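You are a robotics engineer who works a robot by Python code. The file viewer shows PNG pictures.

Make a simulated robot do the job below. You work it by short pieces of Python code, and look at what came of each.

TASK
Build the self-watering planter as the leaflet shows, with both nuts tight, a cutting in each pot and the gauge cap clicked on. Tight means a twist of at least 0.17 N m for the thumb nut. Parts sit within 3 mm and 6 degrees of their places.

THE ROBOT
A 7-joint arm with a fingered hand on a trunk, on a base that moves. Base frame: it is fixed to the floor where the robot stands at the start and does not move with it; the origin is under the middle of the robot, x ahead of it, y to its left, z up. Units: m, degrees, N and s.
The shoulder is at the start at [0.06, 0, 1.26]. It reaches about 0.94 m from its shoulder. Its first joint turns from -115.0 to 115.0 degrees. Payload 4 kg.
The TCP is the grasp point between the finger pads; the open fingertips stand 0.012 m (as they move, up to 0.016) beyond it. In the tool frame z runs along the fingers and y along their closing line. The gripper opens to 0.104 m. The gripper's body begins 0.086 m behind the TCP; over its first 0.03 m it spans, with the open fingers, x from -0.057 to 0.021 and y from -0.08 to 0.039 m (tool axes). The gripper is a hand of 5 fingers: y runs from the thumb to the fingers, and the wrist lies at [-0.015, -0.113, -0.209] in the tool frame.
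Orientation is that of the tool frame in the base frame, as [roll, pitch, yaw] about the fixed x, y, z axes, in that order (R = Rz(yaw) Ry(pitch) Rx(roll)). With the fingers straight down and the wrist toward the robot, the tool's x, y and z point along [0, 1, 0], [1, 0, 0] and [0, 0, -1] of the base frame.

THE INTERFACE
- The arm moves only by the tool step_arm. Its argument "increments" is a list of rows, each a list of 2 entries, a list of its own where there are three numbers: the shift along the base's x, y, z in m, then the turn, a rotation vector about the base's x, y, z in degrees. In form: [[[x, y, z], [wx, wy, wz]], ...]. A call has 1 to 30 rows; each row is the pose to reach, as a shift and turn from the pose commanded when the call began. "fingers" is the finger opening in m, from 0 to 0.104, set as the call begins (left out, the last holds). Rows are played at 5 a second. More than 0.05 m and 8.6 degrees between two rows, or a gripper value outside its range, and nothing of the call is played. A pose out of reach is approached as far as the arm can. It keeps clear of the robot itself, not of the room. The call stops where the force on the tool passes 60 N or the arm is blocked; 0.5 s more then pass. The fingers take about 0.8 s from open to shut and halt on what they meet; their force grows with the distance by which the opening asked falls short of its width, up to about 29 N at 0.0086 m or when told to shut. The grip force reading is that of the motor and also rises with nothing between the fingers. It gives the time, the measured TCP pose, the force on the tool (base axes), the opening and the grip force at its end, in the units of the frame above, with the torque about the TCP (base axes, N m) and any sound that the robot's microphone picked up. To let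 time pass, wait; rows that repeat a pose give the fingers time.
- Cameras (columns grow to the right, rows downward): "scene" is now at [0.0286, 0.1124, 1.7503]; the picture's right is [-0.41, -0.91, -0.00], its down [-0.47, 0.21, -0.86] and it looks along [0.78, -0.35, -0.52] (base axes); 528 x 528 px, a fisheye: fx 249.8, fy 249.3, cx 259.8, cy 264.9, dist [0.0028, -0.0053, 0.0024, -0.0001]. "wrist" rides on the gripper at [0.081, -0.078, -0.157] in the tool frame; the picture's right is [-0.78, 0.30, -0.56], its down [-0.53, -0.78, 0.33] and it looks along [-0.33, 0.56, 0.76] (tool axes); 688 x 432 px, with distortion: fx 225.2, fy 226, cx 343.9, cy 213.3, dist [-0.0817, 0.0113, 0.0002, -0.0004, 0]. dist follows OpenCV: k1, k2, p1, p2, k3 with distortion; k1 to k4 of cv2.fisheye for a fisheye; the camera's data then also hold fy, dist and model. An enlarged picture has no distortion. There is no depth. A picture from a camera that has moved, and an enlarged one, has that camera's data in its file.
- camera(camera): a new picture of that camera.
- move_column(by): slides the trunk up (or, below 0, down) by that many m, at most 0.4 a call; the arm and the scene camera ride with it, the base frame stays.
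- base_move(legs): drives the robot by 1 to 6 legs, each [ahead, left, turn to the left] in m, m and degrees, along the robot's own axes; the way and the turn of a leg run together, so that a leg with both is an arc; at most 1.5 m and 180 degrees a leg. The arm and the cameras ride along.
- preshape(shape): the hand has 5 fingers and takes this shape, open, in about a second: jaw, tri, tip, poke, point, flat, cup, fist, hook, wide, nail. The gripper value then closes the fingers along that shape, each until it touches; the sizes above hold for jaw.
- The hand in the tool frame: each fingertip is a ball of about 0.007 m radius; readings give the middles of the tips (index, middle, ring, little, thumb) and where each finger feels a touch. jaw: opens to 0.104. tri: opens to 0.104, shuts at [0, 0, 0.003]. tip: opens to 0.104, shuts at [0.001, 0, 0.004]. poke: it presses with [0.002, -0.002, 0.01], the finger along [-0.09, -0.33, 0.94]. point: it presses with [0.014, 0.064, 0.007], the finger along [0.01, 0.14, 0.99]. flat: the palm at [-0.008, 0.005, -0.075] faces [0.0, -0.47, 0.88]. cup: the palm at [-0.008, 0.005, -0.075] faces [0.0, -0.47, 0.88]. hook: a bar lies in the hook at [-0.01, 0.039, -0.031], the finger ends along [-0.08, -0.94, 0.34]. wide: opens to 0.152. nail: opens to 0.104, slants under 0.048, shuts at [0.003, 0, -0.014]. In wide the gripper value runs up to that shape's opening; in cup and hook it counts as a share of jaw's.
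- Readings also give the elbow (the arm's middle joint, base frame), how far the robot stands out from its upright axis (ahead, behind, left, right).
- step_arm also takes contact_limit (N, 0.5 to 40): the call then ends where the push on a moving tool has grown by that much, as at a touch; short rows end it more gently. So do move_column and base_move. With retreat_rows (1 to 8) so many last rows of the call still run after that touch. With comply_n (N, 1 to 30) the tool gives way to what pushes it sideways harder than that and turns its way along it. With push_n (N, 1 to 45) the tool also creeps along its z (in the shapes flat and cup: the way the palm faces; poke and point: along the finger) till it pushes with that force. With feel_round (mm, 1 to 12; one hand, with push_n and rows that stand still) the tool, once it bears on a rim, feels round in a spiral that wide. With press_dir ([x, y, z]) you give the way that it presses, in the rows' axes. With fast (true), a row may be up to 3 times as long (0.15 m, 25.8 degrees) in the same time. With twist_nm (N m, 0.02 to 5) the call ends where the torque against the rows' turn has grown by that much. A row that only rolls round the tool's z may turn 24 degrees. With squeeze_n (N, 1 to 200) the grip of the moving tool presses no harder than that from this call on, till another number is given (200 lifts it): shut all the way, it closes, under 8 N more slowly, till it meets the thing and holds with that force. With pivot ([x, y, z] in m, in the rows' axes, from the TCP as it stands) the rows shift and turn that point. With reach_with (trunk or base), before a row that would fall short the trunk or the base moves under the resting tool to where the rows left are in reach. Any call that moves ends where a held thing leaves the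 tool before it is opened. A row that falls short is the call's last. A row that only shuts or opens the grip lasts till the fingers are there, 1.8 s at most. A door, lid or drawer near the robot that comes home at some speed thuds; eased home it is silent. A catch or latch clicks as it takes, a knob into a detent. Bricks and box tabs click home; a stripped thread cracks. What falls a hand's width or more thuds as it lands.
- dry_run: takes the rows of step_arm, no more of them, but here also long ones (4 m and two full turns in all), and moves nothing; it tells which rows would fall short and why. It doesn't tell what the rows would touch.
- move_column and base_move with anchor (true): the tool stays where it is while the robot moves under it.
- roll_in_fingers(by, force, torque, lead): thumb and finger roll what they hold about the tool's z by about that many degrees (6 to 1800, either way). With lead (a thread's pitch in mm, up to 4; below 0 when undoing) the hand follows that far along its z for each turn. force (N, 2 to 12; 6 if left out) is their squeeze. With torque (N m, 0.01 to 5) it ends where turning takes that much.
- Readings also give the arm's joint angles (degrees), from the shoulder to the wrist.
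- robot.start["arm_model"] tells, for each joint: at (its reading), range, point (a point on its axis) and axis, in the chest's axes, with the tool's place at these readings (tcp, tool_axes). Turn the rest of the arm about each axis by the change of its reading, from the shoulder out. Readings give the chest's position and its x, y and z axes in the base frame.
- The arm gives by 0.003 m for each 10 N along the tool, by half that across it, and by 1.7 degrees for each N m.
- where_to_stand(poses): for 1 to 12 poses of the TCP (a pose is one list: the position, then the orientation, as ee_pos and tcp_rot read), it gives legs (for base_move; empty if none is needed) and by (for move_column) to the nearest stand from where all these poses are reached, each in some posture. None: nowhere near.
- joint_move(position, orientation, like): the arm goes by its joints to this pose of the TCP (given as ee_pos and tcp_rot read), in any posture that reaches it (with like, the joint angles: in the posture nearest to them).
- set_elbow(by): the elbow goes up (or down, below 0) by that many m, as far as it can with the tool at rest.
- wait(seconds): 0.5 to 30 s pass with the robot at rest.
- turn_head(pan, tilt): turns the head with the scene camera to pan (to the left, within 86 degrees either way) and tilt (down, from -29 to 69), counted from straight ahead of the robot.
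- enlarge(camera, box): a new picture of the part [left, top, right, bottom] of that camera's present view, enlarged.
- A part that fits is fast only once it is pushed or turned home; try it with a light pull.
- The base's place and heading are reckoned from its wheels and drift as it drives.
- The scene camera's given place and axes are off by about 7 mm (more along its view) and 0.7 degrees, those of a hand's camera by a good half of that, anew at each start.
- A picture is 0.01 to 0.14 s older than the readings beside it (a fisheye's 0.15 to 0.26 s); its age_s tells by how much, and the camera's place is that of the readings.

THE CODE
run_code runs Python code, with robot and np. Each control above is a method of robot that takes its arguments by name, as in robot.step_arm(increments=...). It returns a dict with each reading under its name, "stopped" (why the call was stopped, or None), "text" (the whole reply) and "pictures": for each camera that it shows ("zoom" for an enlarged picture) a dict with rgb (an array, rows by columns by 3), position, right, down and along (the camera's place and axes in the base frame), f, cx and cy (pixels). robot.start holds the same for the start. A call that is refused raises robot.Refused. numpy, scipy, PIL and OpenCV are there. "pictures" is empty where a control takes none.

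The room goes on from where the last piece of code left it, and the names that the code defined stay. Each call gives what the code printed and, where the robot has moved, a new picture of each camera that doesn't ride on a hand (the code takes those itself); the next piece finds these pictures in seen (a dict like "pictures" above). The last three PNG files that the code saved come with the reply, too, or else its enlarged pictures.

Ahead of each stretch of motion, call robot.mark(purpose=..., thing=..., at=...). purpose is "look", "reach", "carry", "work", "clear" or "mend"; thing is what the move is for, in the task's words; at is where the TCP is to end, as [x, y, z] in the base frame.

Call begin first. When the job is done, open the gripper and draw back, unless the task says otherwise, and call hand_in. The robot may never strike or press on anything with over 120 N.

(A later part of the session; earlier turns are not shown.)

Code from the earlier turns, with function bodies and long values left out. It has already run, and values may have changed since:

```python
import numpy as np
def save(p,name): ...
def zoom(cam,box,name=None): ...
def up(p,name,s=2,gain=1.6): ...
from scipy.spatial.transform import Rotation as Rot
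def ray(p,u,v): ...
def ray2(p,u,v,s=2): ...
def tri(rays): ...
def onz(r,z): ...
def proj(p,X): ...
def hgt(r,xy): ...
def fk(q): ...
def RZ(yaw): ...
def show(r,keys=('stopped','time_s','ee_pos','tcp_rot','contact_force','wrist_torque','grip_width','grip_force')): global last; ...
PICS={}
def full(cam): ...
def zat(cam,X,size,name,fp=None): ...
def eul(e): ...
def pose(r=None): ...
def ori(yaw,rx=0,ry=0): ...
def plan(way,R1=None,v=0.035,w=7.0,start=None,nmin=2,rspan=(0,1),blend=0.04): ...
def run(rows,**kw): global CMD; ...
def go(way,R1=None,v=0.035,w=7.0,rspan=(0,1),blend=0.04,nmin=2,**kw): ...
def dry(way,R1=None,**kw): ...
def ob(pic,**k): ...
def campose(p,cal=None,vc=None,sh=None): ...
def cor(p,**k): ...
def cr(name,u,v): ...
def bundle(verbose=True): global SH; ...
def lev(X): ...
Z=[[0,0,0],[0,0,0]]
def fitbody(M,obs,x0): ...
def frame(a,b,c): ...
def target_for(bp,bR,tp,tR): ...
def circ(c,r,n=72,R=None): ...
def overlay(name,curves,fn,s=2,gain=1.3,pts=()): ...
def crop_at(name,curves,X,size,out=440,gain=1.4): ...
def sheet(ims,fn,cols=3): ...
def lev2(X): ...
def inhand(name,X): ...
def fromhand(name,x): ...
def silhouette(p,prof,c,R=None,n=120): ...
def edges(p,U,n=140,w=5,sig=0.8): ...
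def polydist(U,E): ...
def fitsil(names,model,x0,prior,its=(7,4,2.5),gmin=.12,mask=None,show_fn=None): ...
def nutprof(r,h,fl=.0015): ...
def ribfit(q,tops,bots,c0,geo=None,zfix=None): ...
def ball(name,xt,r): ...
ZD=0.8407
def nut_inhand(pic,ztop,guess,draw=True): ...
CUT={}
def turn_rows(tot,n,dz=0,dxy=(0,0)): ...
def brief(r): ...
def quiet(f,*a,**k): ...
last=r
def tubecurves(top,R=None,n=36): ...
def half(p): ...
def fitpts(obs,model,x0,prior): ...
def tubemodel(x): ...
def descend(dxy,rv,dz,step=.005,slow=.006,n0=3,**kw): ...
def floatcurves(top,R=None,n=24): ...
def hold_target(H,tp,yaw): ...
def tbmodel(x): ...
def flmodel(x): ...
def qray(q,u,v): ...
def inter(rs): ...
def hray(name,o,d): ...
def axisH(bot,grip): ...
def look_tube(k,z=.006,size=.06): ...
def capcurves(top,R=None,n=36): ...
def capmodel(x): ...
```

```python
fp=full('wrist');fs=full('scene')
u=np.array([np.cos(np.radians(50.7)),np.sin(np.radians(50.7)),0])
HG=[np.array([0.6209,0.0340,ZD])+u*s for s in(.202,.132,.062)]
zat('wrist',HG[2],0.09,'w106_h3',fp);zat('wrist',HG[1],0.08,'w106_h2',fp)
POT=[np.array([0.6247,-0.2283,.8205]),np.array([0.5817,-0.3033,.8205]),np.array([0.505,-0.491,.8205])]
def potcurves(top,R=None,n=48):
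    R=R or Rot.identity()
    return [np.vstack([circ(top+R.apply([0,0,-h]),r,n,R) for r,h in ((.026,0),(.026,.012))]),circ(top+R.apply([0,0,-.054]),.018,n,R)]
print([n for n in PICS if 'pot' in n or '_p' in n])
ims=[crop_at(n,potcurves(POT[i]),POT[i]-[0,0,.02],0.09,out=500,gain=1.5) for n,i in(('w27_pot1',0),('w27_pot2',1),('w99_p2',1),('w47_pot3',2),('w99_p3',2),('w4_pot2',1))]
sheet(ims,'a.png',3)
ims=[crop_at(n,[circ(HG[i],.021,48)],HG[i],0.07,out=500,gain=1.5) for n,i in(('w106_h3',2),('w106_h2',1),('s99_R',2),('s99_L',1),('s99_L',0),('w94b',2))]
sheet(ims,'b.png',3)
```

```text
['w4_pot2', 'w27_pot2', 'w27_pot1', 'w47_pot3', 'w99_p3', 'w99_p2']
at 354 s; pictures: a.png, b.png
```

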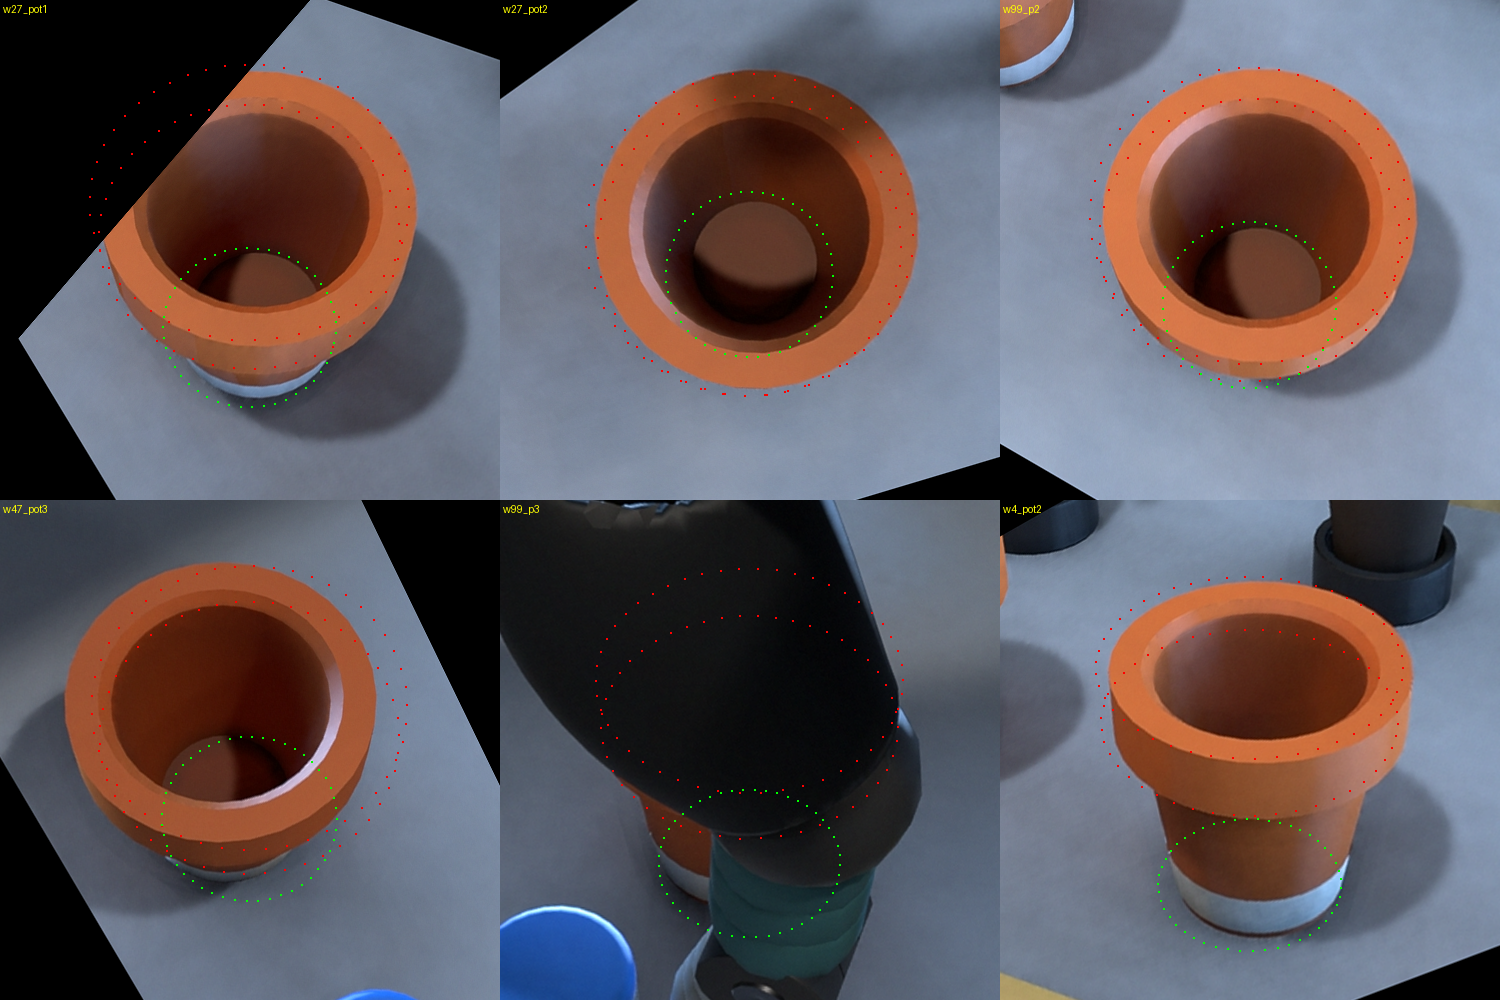

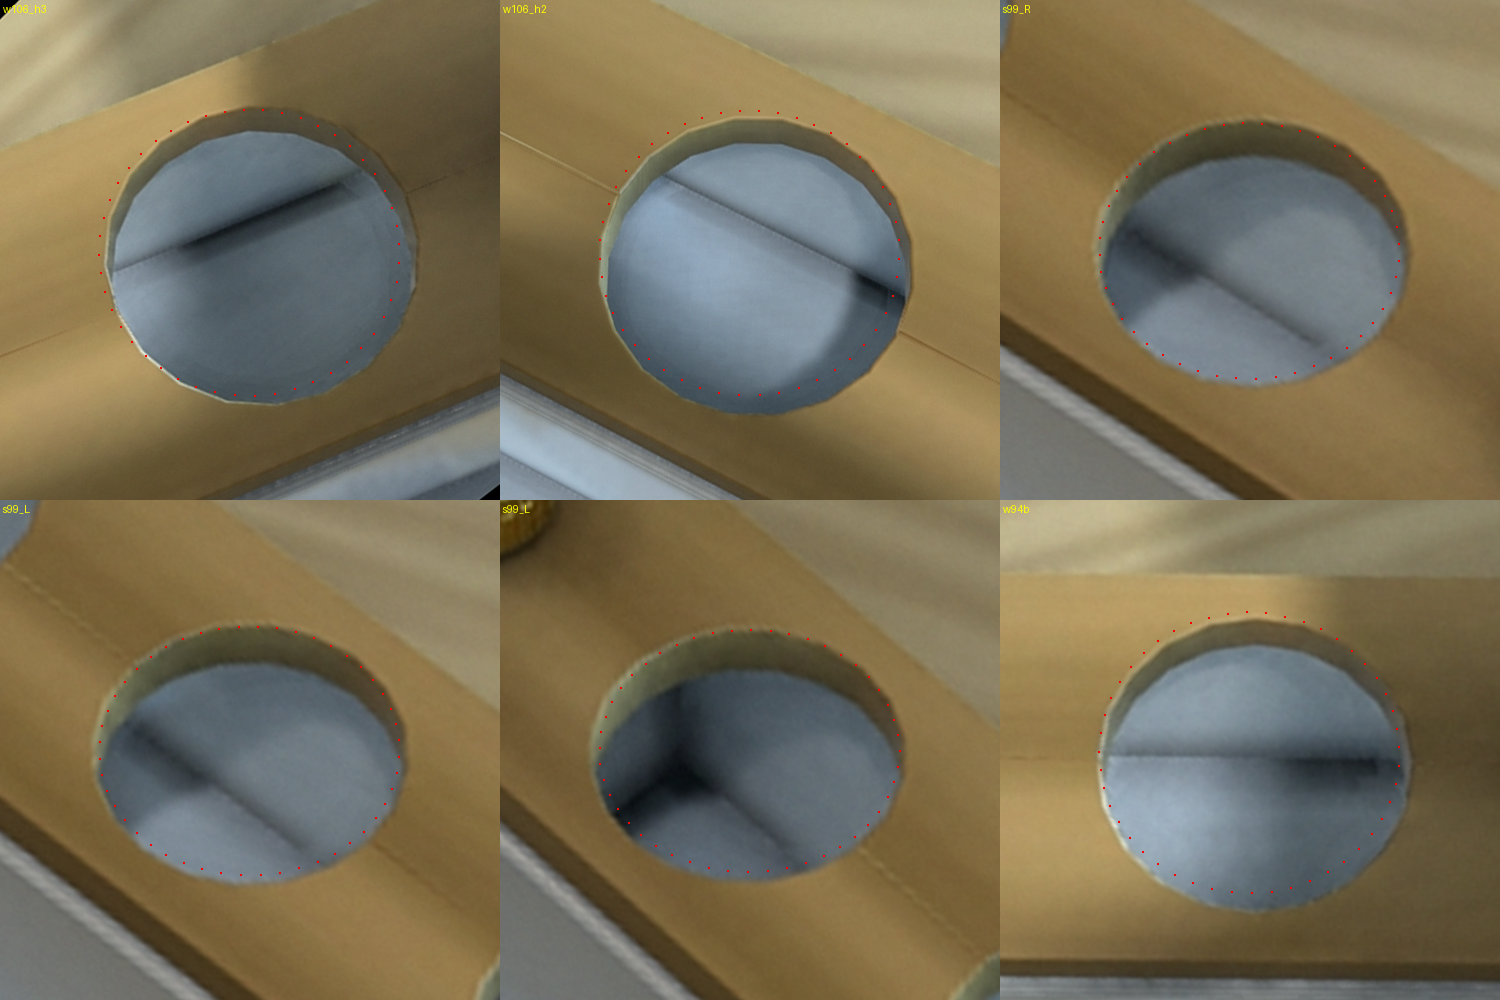

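```python
def atz(name,X,size,out,u,v,z):
    q=crop_at(name,[],X,size,out=out).q;o,d=qray(q,u,v);return o+d*(z-o[2])/d[2]
est={}
for n,i,uv in(('w27_pot1',0,(258,209)),('w27_pot2',1,(256,229)),('w99_p2',1,(260,212)),('w47_pot3',2,(221,200)),('w4_pot2',1,(261,169))):
    est[n]=atz(n,POT[i]-[0,0,.02],0.09,500,*uv,.8205);print(n,est[n])
for n,i,uv in(('w106_h3',2,(262,255)),('w106_h2',1,(256,266)),('s99_R',2,(252,252)),('s99_L',1,(250,254)),('s99_L',0,(248,254)),('w94b',2,(255,265))):
    print(n,i,atz(n,HG[i],0.07,500,*uv,ZD))
POT=[est['w27_pot1'],(est['w27_pot2']+est['w99_p2'])/2,est['w47_pot3']]
robot.mark(purpose='reach',thing='pot',at=[POT[0][0],POT[0][1],0.8205])
dry([[0.618,-0.02,0.935],[POT[0][0]-.008,POT[0][1]+.01,0.90],[POT[0][0],POT[0][1],0.842]],ori(42),v=0.04,blend=0.08)
```

```text
w27_pot1 [ 0.6234 -0.2314  0.8205]
w27_pot2 [ 0.5813 -0.3043  0.8205]
w99_p2 [ 0.5818 -0.3051  0.8205]
w47_pot3 [ 0.5079 -0.4947  0.8205]
w4_pot2 [ 0.5789 -0.3051  0.8205]
w106_h3 2 [0.6582 0.0819 0.8407]
w106_h2 1 [0.702  0.1357 0.8407]
s99_R 2 [0.6597 0.0816 0.8407]
s99_L 1 [0.7038 0.136  0.8407]
s99_L 0 [0.748  0.1904 0.8407]
w94b 2 [0.6579 0.0828 0.8407]
every row is in reach
fingertips at the last pose, as now bent (base frame): [[0.653, -0.256, 0.83], [0.64, -0.267, 0.83], [0.598, -0.246, 0.889], [0.589, -0.252, 0.896], [0.595, -0.205, 0.831]]
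at 354 s; pictures: scene
```

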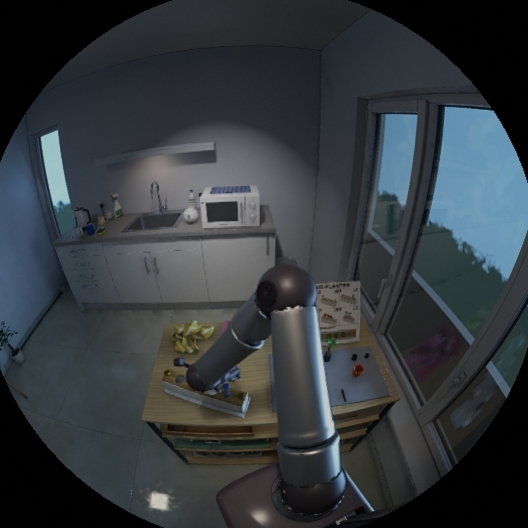

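```python
CMD=list(pose())
HG=[np.array([0.7473,0.1903,ZD]),np.array([0.7028,0.1359,ZD]),np.array([0.6586,0.0820,ZD])]
quiet(go,[[0.618,-0.03,0.935],[POT[0][0]-.006,POT[0][1]+.01,0.90],[POT[0][0],POT[0][1],0.842]],ori(42),v=0.04,blend=0.08,fingers=0.07)
def potcurves(top,R=None,n=48):
    R=R or Rot.identity()
    return [np.vstack([circ(top+R.apply([0,0,-h]),r,n,R) for r,h in ((.0252,0),(.0252,.012))]),circ(top+R.apply([0,0,-.054]),.0165,n,R),circ(top,.0198,n,R)]
fp=full('wrist');fs=full('scene')
zat('wrist',POT[0]-[0,0,.015],0.11,'w107',fp);zat('scene',POT[0]-[0,0,.015],0.12,'s107',fs);zat('wrist',CUT[0][:2].tolist()+[0.83],0.16,'w107_c1',fp)
I107=[crop_at(n,potcurves(POT[0]),POT[0]-[0,0,.015],0.10,out=700,gain=1.5) for n in('w107','s107')];sheet(I107,'a.png',2)
up(fp,'b.png',2,1.4)
```

```text
T [-0.02, -0.02, 0.05] F [-0.5, -0.7, 0.3] None grip 0.1 I/M/T [0.0084, 0.0415, 0.004] [-0.0085, 0.0421, 0.0033] [-0.0013, -0.0419, 0.0024] touch None yaw 42.2 [0.6235, -0.2332, 0.8405] None
Traceback (most recent call last):
  File "code125", line 8, in <module>
    zat('wrist',POT[0]-[0,0,.015],0.11,'w107',fp);zat('scene',POT[0]-[0,0,.015],0.12,'s107',fs);zat('wrist',CUT[0][:2].tolist()+[0.83],0.16,'w107_c1',fp)
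                                                                                                            ~~~^^^
KeyError: 0
at 357 s; pictures: scene, 496_zoom.png, 497_zoom.png
```

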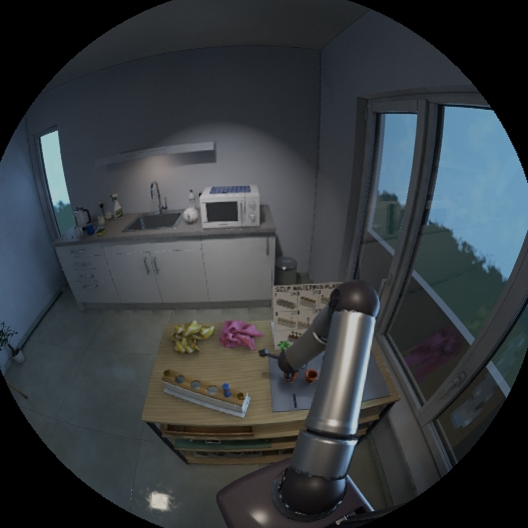

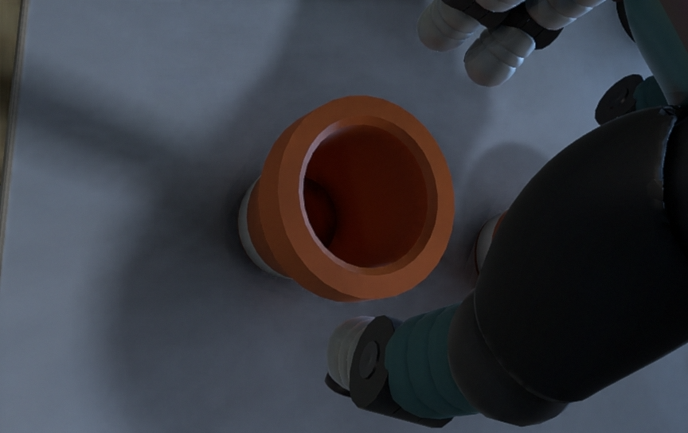

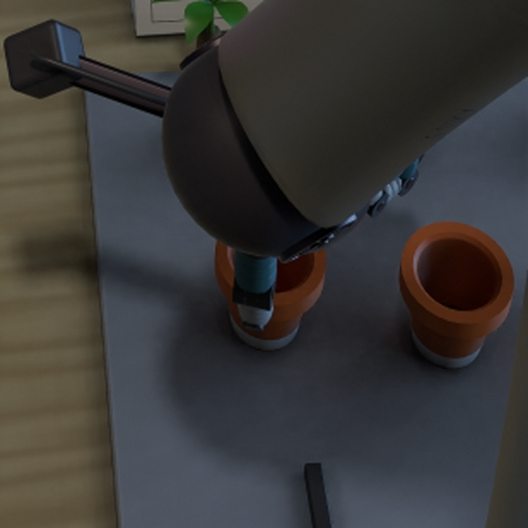

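```python
print(CUT)
zat('wrist',[0.7225,-0.2472,0.83],0.16,'w107_c1',fp)
I107=[crop_at(n,potcurves(POT[0]),POT[0]-[0,0,.015],0.10,out=700,gain=1.8) for n in('w107','s107')];sheet(I107,'a.png',2)
up(fp,'b.png',2,1.4)
```

```text
{'cut3': array([ 0.649 , -0.4342,  0.7663]), 'cut1': array([ 0.7239, -0.2483,  0.7663]), 'cut2': array([ 0.6851, -0.3403,  0.7663])}
at 357 s; pictures: a.png, b.png
```

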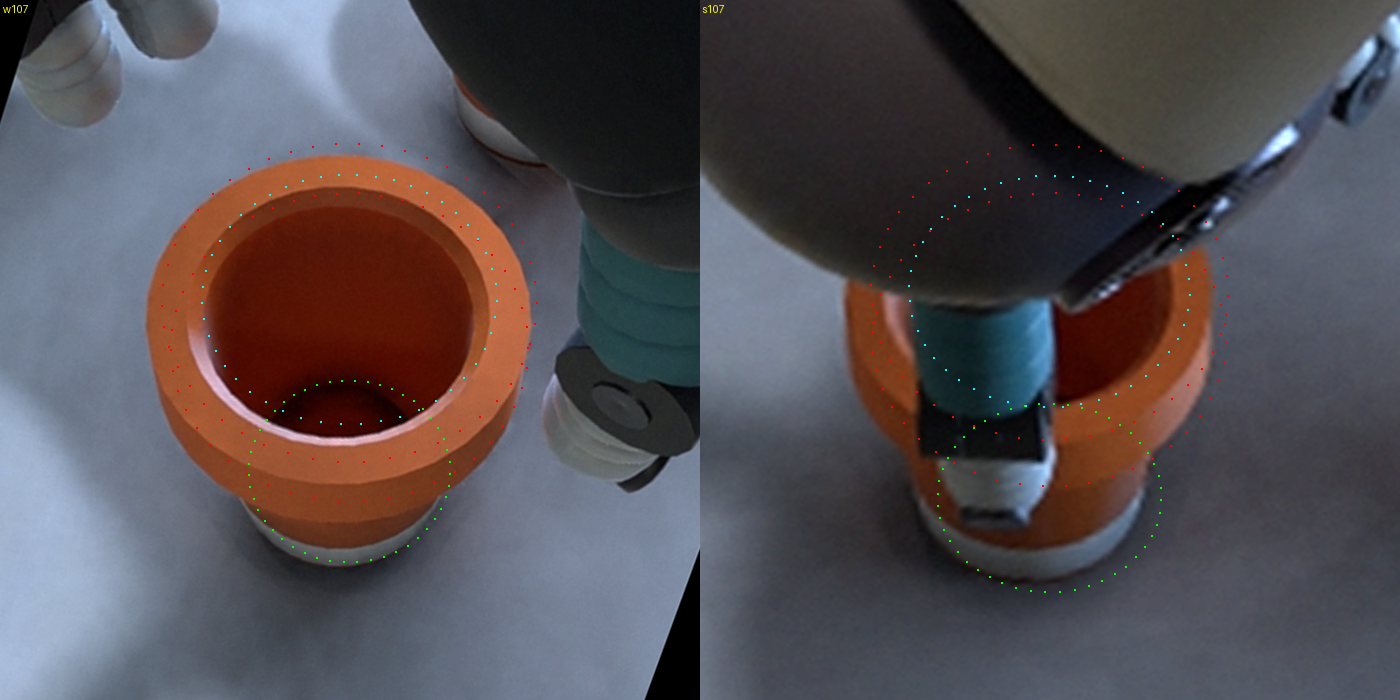

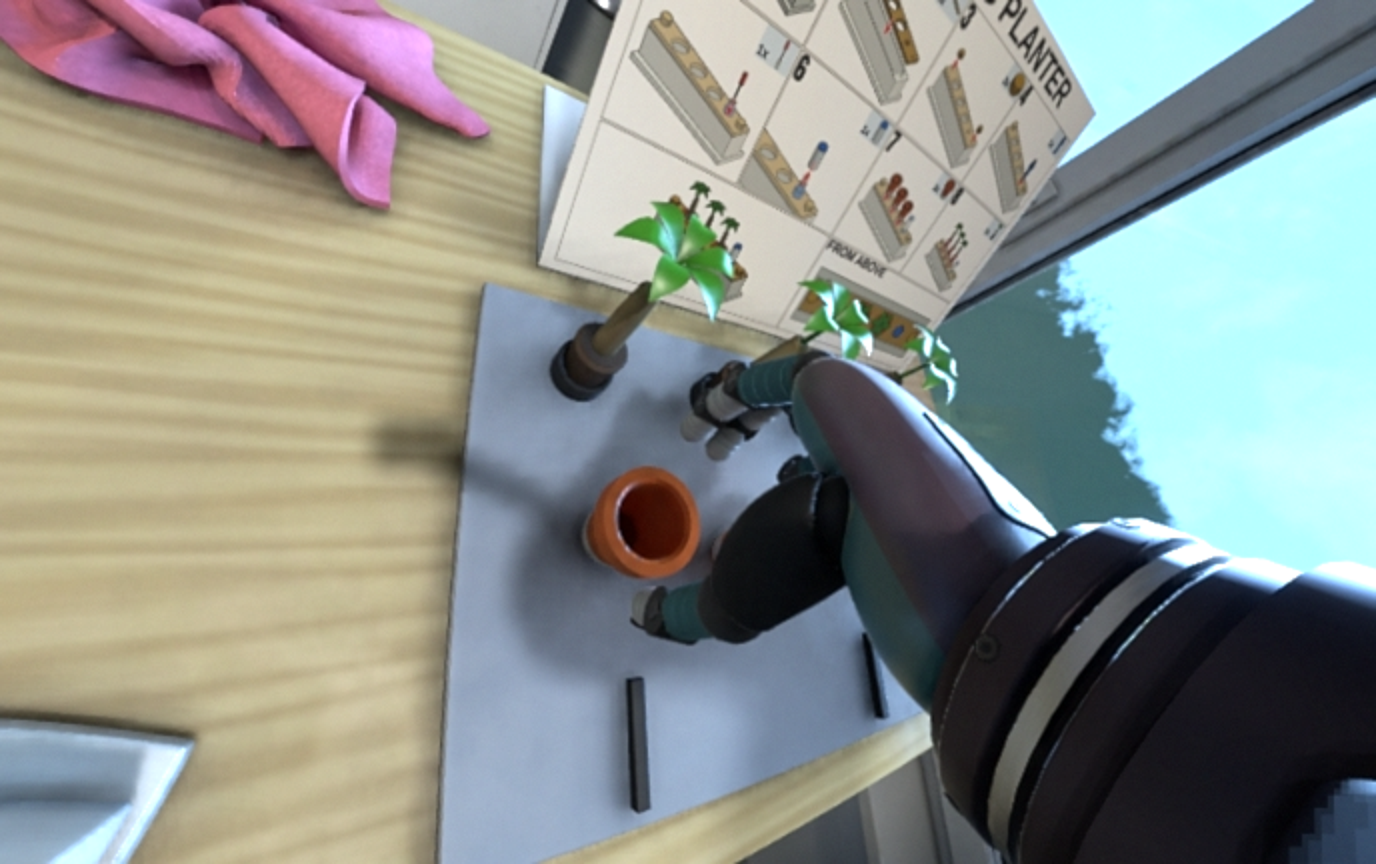

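```python
X=atz('w107',POT[0]-[0,0,.015],0.10,700,338,313,.8205);print(X);POT[0]=X
def grab_at(X,z,pre,sq,yoff=0.0005,v=.012):
    p,R=pose();tgt=np.array([X[0],X[1],z])-R.apply([0,yoff,0])*[1,1,0]
    d=tgt-p;n=max(3,int(np.ceil(abs(d[2])/v*1.4)))
    s=(1-np.cos(np.pi*np.arange(1,n+1)/n))/2
    rows=[[[float(d[0]*min(1,2*k/n)),float(d[1]*min(1,2*k/n)),float(d[2]*s[k-1])],[0,0,0]] for k in range(1,n+1)]
    quiet(run,rows,fingers=pre)
    return quiet(run,[Z],fingers=0.0,squeeze_n=sq)
grab_at(X,0.8208,0.064,10);print(last['grip_width'])
fp=full('wrist');zat('wrist',POT[0]-[0,0,.015],0.11,'w108',fp)
sheet([crop_at('w108',potcurves(POT[0]),POT[0]-[0,0,.015],0.10,out=700,gain=1.8)],'a.png',1)
```

```text
[ 0.6252 -0.2285  0.8205]
T [0.02, 0.02, -0.02] F [0.1, -0.9, -0.3] None grip 0.1 I/M/T [0.009, 0.0392, 0.0037] [-0.0089, 0.0396, 0.0038] [0.0003, -0.0401, 0.0032] touch None yaw 42.2 [0.6256, -0.2269, 0.8212] None
T [-0.02, 0.02, 0.02] F [-0.6, 0.3, 0.8] [-0.09, 0.0, 0.27] grip 10.0 I/M/T [0.0092, 0.0294, 0.0045] [-0.0094, 0.0279, 0.0039] [-0.0003, -0.0308, 0.0032] touch [[0.0055, 0.0242, 0.0043], [-0.0074, 0.0245, 0.0039], None, None, [0.0004, -0.0252, 0.0029]] yaw 42.2 [0.6254, -0.227, 0.821] None
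0.0446
at 360 s; pictures: scene, a.png
```

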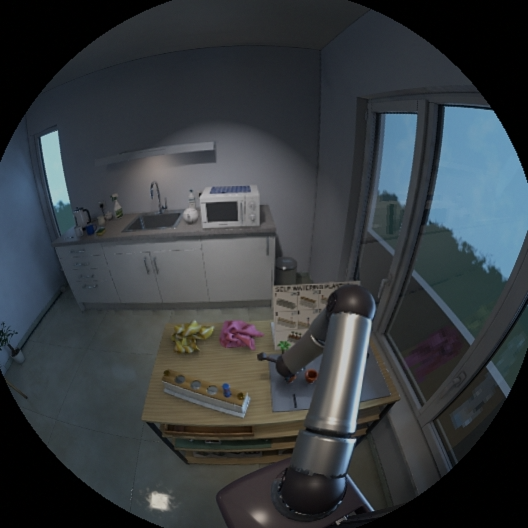

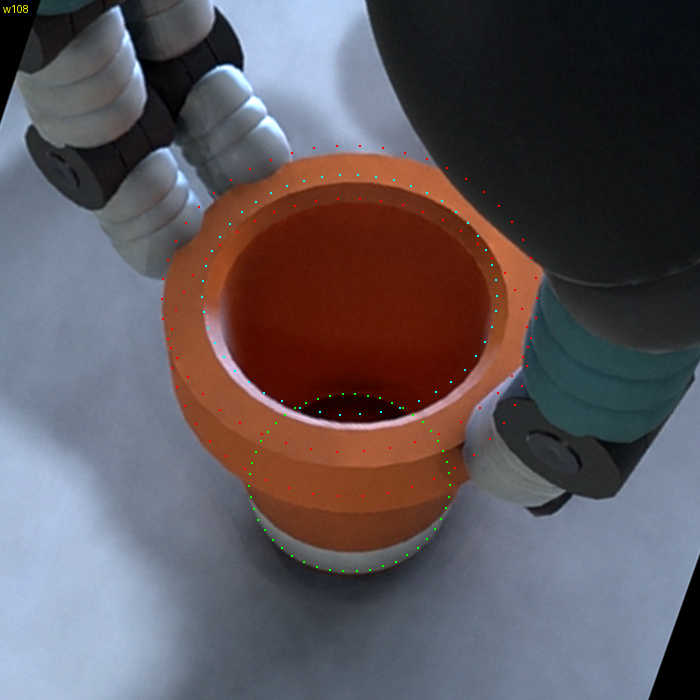

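```python
robot.mark(purpose='carry',thing='pot',at=[HG[0][0],HG[0][1],0.854])
P0=CMD[0].copy();H=HG[0]
quiet(go,[P0+[0,0.01,.095],[H[0]-.006,H[1]-.02,0.935],[H[0],H[1],0.902]],ori(46),v=0.04,blend=0.07)
def look_pot(k,H,z=.025,size=.12):
    fs=full('scene');fp=full('wrist')
    zat('wrist',H+[0,0,z],0.12,'w%d'%k,fp); zat('scene',H+[0,0,z],0.14,'s%d'%k,fs)
    top=fromhand('w%d'%k,[0,0,.0005])
    I=[crop_at(n%k,potcurves(top)+[circ(H,.0219,48)],H+[0,0,z],size,out=800,gain=1.6) for n in('w%d','s%d')]
    sheet(I,'a.png',2);return I
I109=look_pot(109,H)
```

```text
T [0.01, -0.04, -0.01] F [-0.2, -0.9, -0.5] None grip 10.4 I/M/T [0.0092, 0.0277, 0.0043] [-0.0094, 0.0279, 0.0039] [-0.0003, -0.0308, 0.0032] touch [[0.0062, 0.0241, 0.0035], [-0.0071, 0.0241, 0.0038], None, None, [0.0001, -0.0259, 0.0028]] yaw 45.8 [0.7477, 0.1889, 0.8999] None
at 365 s; pictures: scene, a.png
```

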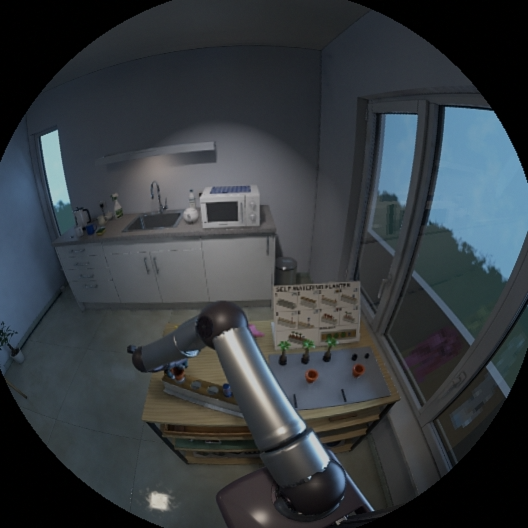

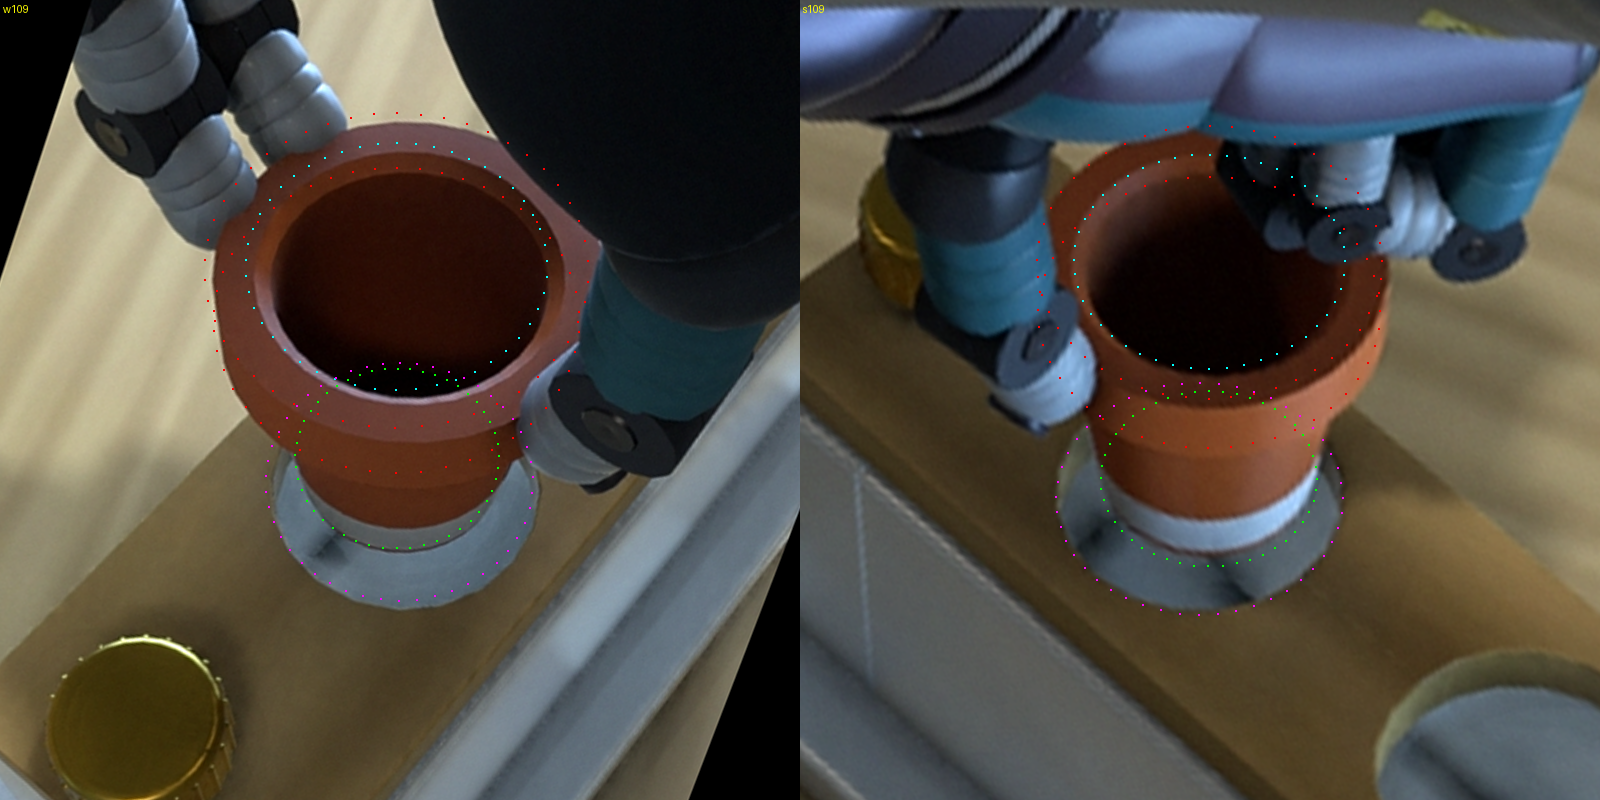

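```python
quiet(descend,[0.0001,0.0018],[0,0,0],0.0465,contact_limit=3)
I110=look_pot(110,H,z=.008,size=.11)
```

```text
T [0.01, 0.03, -0.01] F [0.0, 0.3, 0.2] None grip 9.9 I/M/T [0.0092, 0.0277, 0.0043] [-0.0094, 0.0279, 0.0039] [-0.0003, -0.0308, 0.0032] touch [[0.0065, 0.0246, 0.0042], [-0.0084, 0.0247, 0.0042], None, None, [0.0002, -0.0253, 0.003]] yaw 45.8 [0.7479, 0.1903, 0.8548] None
at 368 s; pictures: scene, a.png
```

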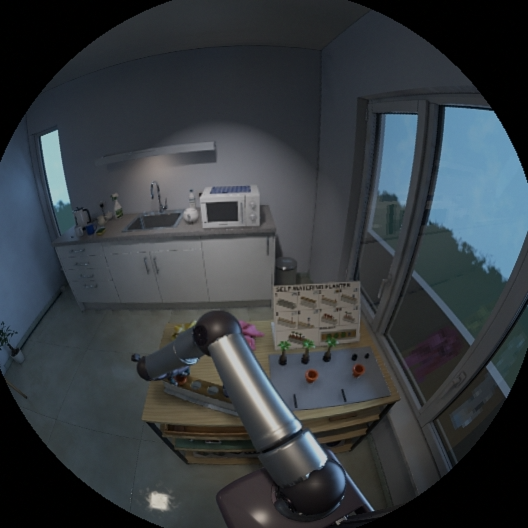

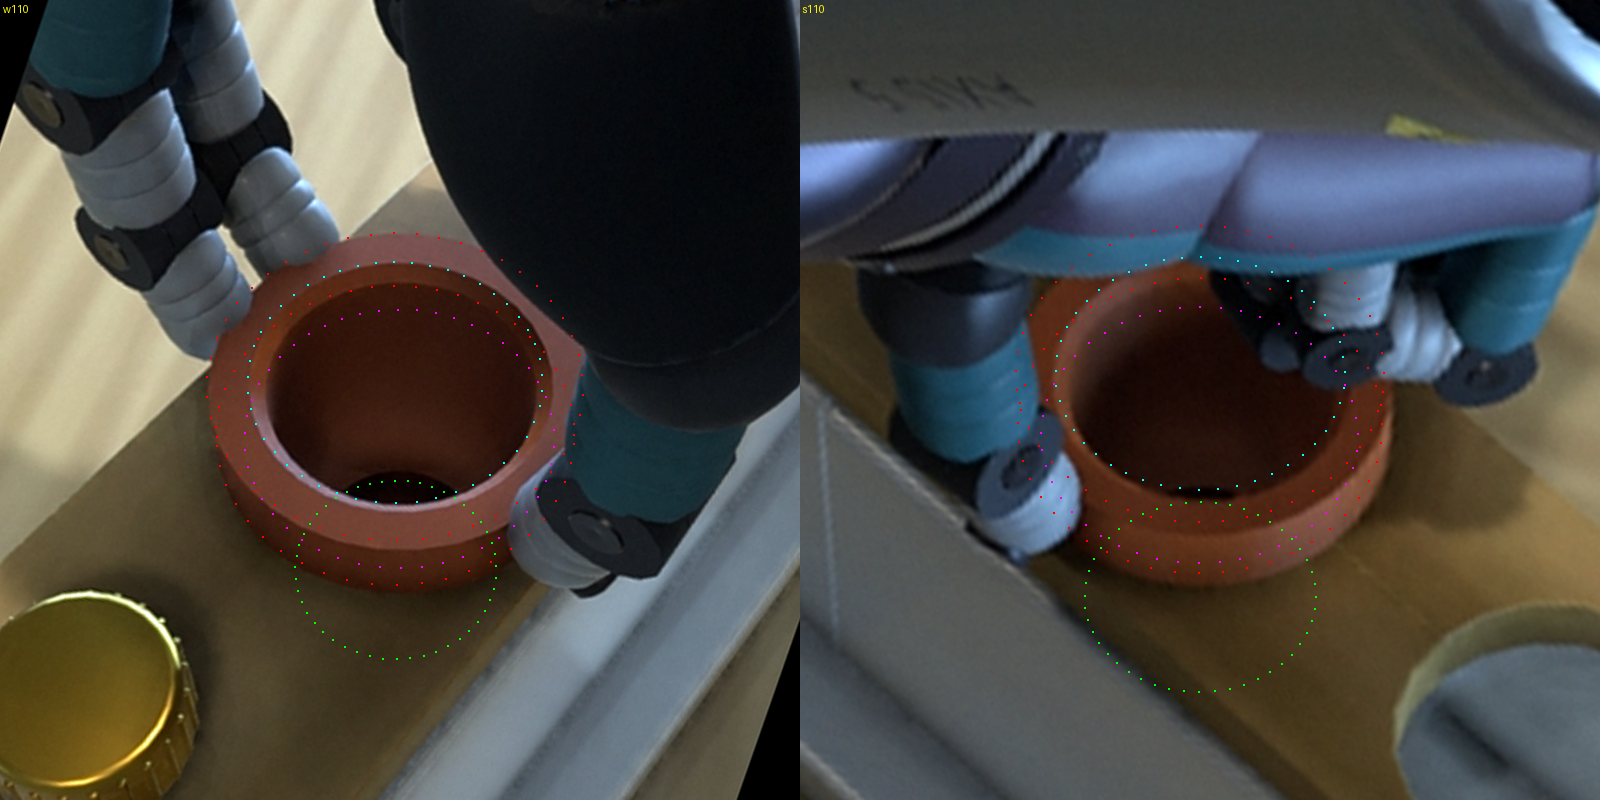

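```python
robot.mark(purpose='clear',thing='pot',at=[H[0],H[1],0.885])
quiet(run,[[[0,0,-.0006],[0,0,0]],[[0,0,-.0006],[0,0,0]],[[0,0,.003],[0,0,0]],[[0,0,.014],[0,0,0]],[[0,0,.03],[0,0,0]]],fingers=0.07);print(last.get('heard'))
fp=full('wrist');zat('wrist',H+[0,0,.008],0.12,'w111',fp)
robot.mark(purpose='reach',thing='pot',at=[POT[1][0],POT[1][1],0.8208])
X=POT[1]+[.001,.001,0]
quiet(go,[[H[0]-.004,H[1]-.02,0.935],[0.665,-0.02,0.94],[X[0]+.004,X[1]+.012,0.90],[X[0],X[1],0.843]],ori(46),v=0.04,blend=0.07)
fp=full('wrist');fs=full('scene')
zat('wrist',X-[0,0,.015],0.11,'w112',fp);zat('wrist',CUT['cut2']+[0,0,.065],0.16,'w112_c2',fp);zat('wrist',CUT['cut1']+[0,0,.065],0.16,'w112_c1',fp)
zat('scene',HG[0]+[-.02,-.025,.005],0.16,'s112_L',fs)
top=H+[0,0,.0125]
sheet([crop_at('w111',potcurves(top)[::2],H+[0,0,.008],0.10,out=600,gain=1.6),crop_at('s112_L',potcurves(top)[::2]+[circ(HG[1],.0219,48)],H+[-.015,-.02,.008],0.14,out=600,gain=1.6),crop_at('w112',potcurves(X),X-[0,0,.015],0.10,out=600,gain=1.8)],'a.png',3)
```

```text
T [0.02, 0.01, -0.01] F [0.1, -0.8, -0.3] None grip 0.0 I/M/T [0.0094, 0.042, 0.0044] [-0.0089, 0.0419, 0.0049] [0.0002, -0.0429, 0.0029] touch None yaw 45.8 [0.7477, 0.1901, 0.8837] None
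None
T [0.0, -0.02, 0.0] F [-0.7, -0.4, 0.4] None grip 0.1 I/M/T [0.0094, 0.042, 0.0044] [-0.0089, 0.0419, 0.0049] [0.0002, -0.0429, 0.0029] touch None yaw 45.9 [0.5827, -0.3052, 0.8425] None
at 376 s; pictures: scene, a.png
```

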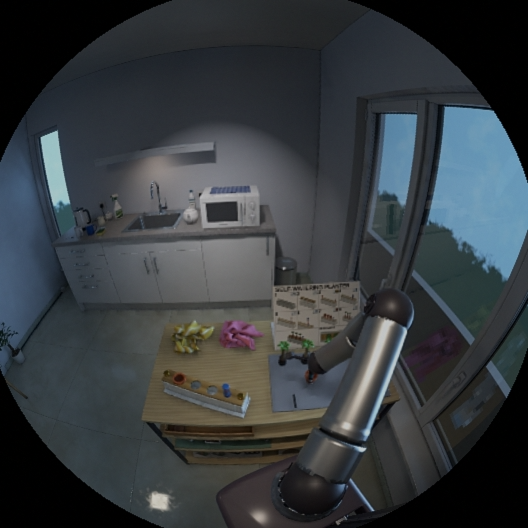

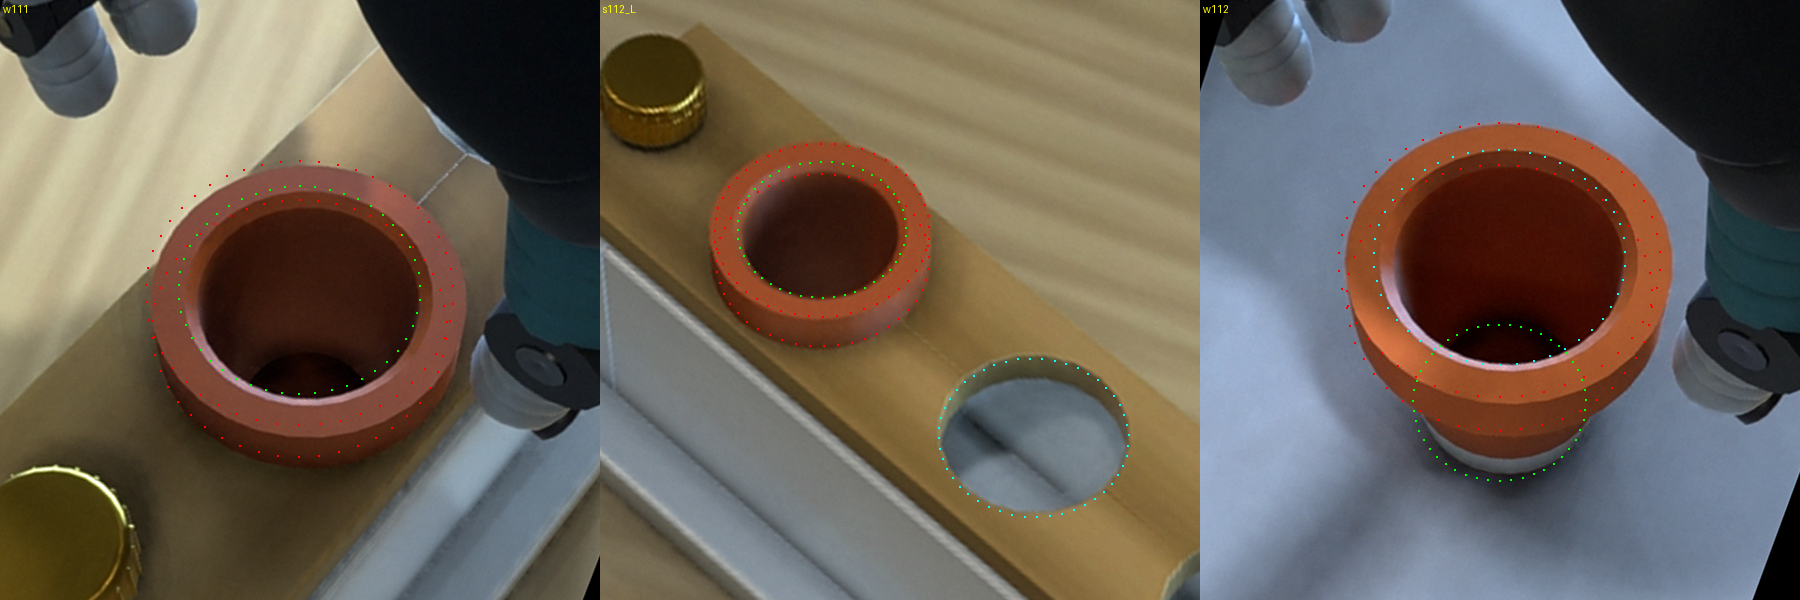

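```python
X=atz('w112',X-[0,0,.015],0.10,600,309,260,.8205);print(X);POT[1]=X
grab_at(X,0.8205,0.064,10);print(last['grip_width'])
assert 0.040<last['grip_width']<0.05 and last['touch'][0] and last['touch'][1] and last['touch'][4]
H=HG[1]
robot.mark(purpose='carry',thing='pot',at=[H[0],H[1],0.854])
P0=CMD[0].copy()
quiet(go,[P0+[0.003,0.01,.10],[0.69,-0.02,0.935],[H[0]-.001,H[1]-.012,0.933],[H[0],H[1]+.001,0.903]],ori(46),v=0.04,blend=0.07)
I113=look_pot(113,H)
```

```text
[ 0.5811 -0.3023  0.8205]
T [-0.01, -0.04, -0.03] F [0.5, -0.2, -0.8] None grip 0.0 I/M/T [0.009, 0.0393, 0.0042] [-0.0081, 0.0386, 0.0042] [-0.0006, -0.0396, 0.0038] touch None yaw 45.9 [0.5799, -0.3009, 0.8208] None
T [-0.02, 0.0, 0.03] F [0.0, 0.0, -0.3] [0.14, 0.11, -0.09] grip 10.3 I/M/T [0.0096, 0.0278, 0.004] [-0.0076, 0.0281, 0.0037] [-0.0005, -0.0319, 0.0029] touch [[0.008, 0.0233, 0.0044], [-0.0057, 0.0237, 0.0042], None, None, [0.0027, -0.0265, 0.0034]] yaw 45.9 [0.58, -0.3009, 0.8207] None
0.0443
T [0.0, 0.01, 0.03] F [1.1, -0.3, -0.5] None grip 10.3 I/M/T [0.0096, 0.0278, 0.004] [-0.0076, 0.0281, 0.0037] [-0.0005, -0.0319, 0.0029] touch [[0.0078, 0.0245, 0.0042], [-0.0069, 0.0239, 0.0029], None, None, [0.0019, -0.0256, 0.0022]] yaw 45.9 [0.7035, 0.1366, 0.9036] None
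at 383 s; pictures: scene, a.png
```

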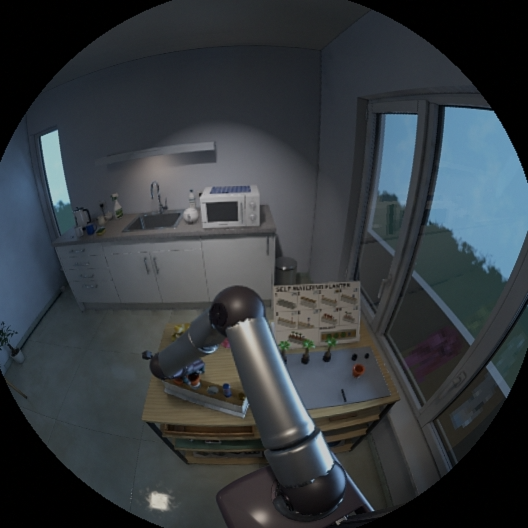

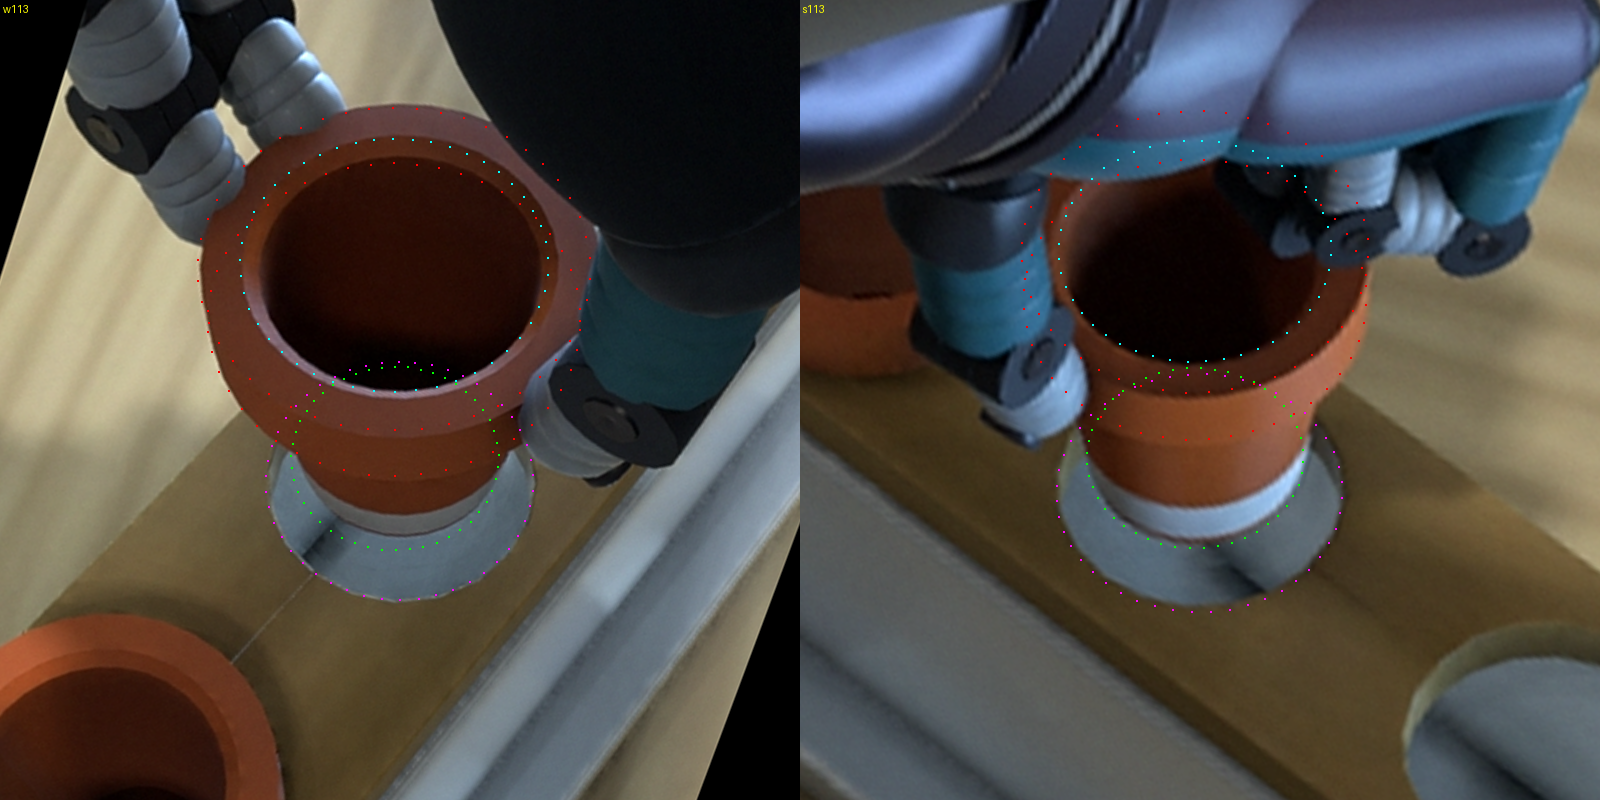

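```python
quiet(descend,[-0.0001,-0.0005],[0,0,0],0.0490,contact_limit=3)
assert pose()[0][2]<0.858
robot.mark(purpose='clear',thing='pot',at=[H[0],H[1],0.885])
quiet(run,[Z,Z,[[0,0,.003],[0,0,0]],[[0,0,.014],[0,0,0]],[[0,0,.03],[0,0,0]]],fingers=0.07);print(last.get('heard'))
fp=full('wrist');zat('wrist',H+[0,0,.008],0.12,'w114',fp)
X=POT[2]+[0,.002,0]
robot.mark(purpose='reach',thing='pot',at=[X[0],X[1],0.8208])
if np.linalg.norm(CMD[0]-pose()[0])>.0035: CMD=list(pose())
quiet(go,[[H[0]-.002,H[1]-.015,0.938],[0.66,-0.02,0.942],[X[0]+.004,X[1]+.012,0.90],[X[0],X[1],0.843]],ori(57),v=0.04,blend=0.07)
fp=full('wrist');fs=full('scene')
zat('wrist',X-[0,0,.015],0.11,'w115',fp);zat('wrist',CUT['cut2']+[0,0,.065],0.16,'w115_c2',fp);zat('wrist',CUT['cut3']+[0,0,.065],0.16,'w115_c3',fp)
zat('scene',HG[1]+[-.02,-.025,.005],0.18,'s115_L',fs)
top=H+[0,0,.0125]
sheet([crop_at('w114',potcurves(top)[::2],H+[0,0,.008],0.10,out=600,gain=1.6),crop_at('s115_L',potcurves(top)[::2]+[circ(HG[2],.0219,48)],H+[-.015,-.02,.008],0.14,out=600,gain=1.6),crop_at('w115',potcurves(X),X-[0,0,.015],0.10,out=600,gain=1.8)],'a.png',3)
```

```text
T [-0.05, -0.04, -0.01] F [0.0, 0.2, 0.8] None grip 10.1 I/M/T [0.0088, 0.0262, 0.0041] [-0.0092, 0.0262, 0.0048] [0.001, -0.0295, 0.0022] touch [[0.0077, 0.0238, 0.004], [-0.0068, 0.0235, 0.0083], None, None, [0.001, -0.0263, 0.0034]] yaw 45.9 [0.7037, 0.1356, 0.8531] None
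T [0.01, -0.02, 0.0] F [0.4, -0.1, 0.2] None grip 0.0 I/M/T [0.009, 0.0427, 0.0044] [-0.0077, 0.0422, 0.0038] [-0.0011, -0.0432, 0.0026] touch None yaw 45.9 [0.7009, 0.1347, 0.883] None
None
T [-0.04, 0.0, 0.01] F [0.4, -0.1, 0.2] None grip 0.0 I/M/T [0.009, 0.0427, 0.0044] [-0.0077, 0.0422, 0.0038] [-0.0011, -0.0432, 0.0026] touch None yaw 57.0 [0.5084, -0.4936, 0.8418] None
at 395 s; pictures: scene, a.png
```

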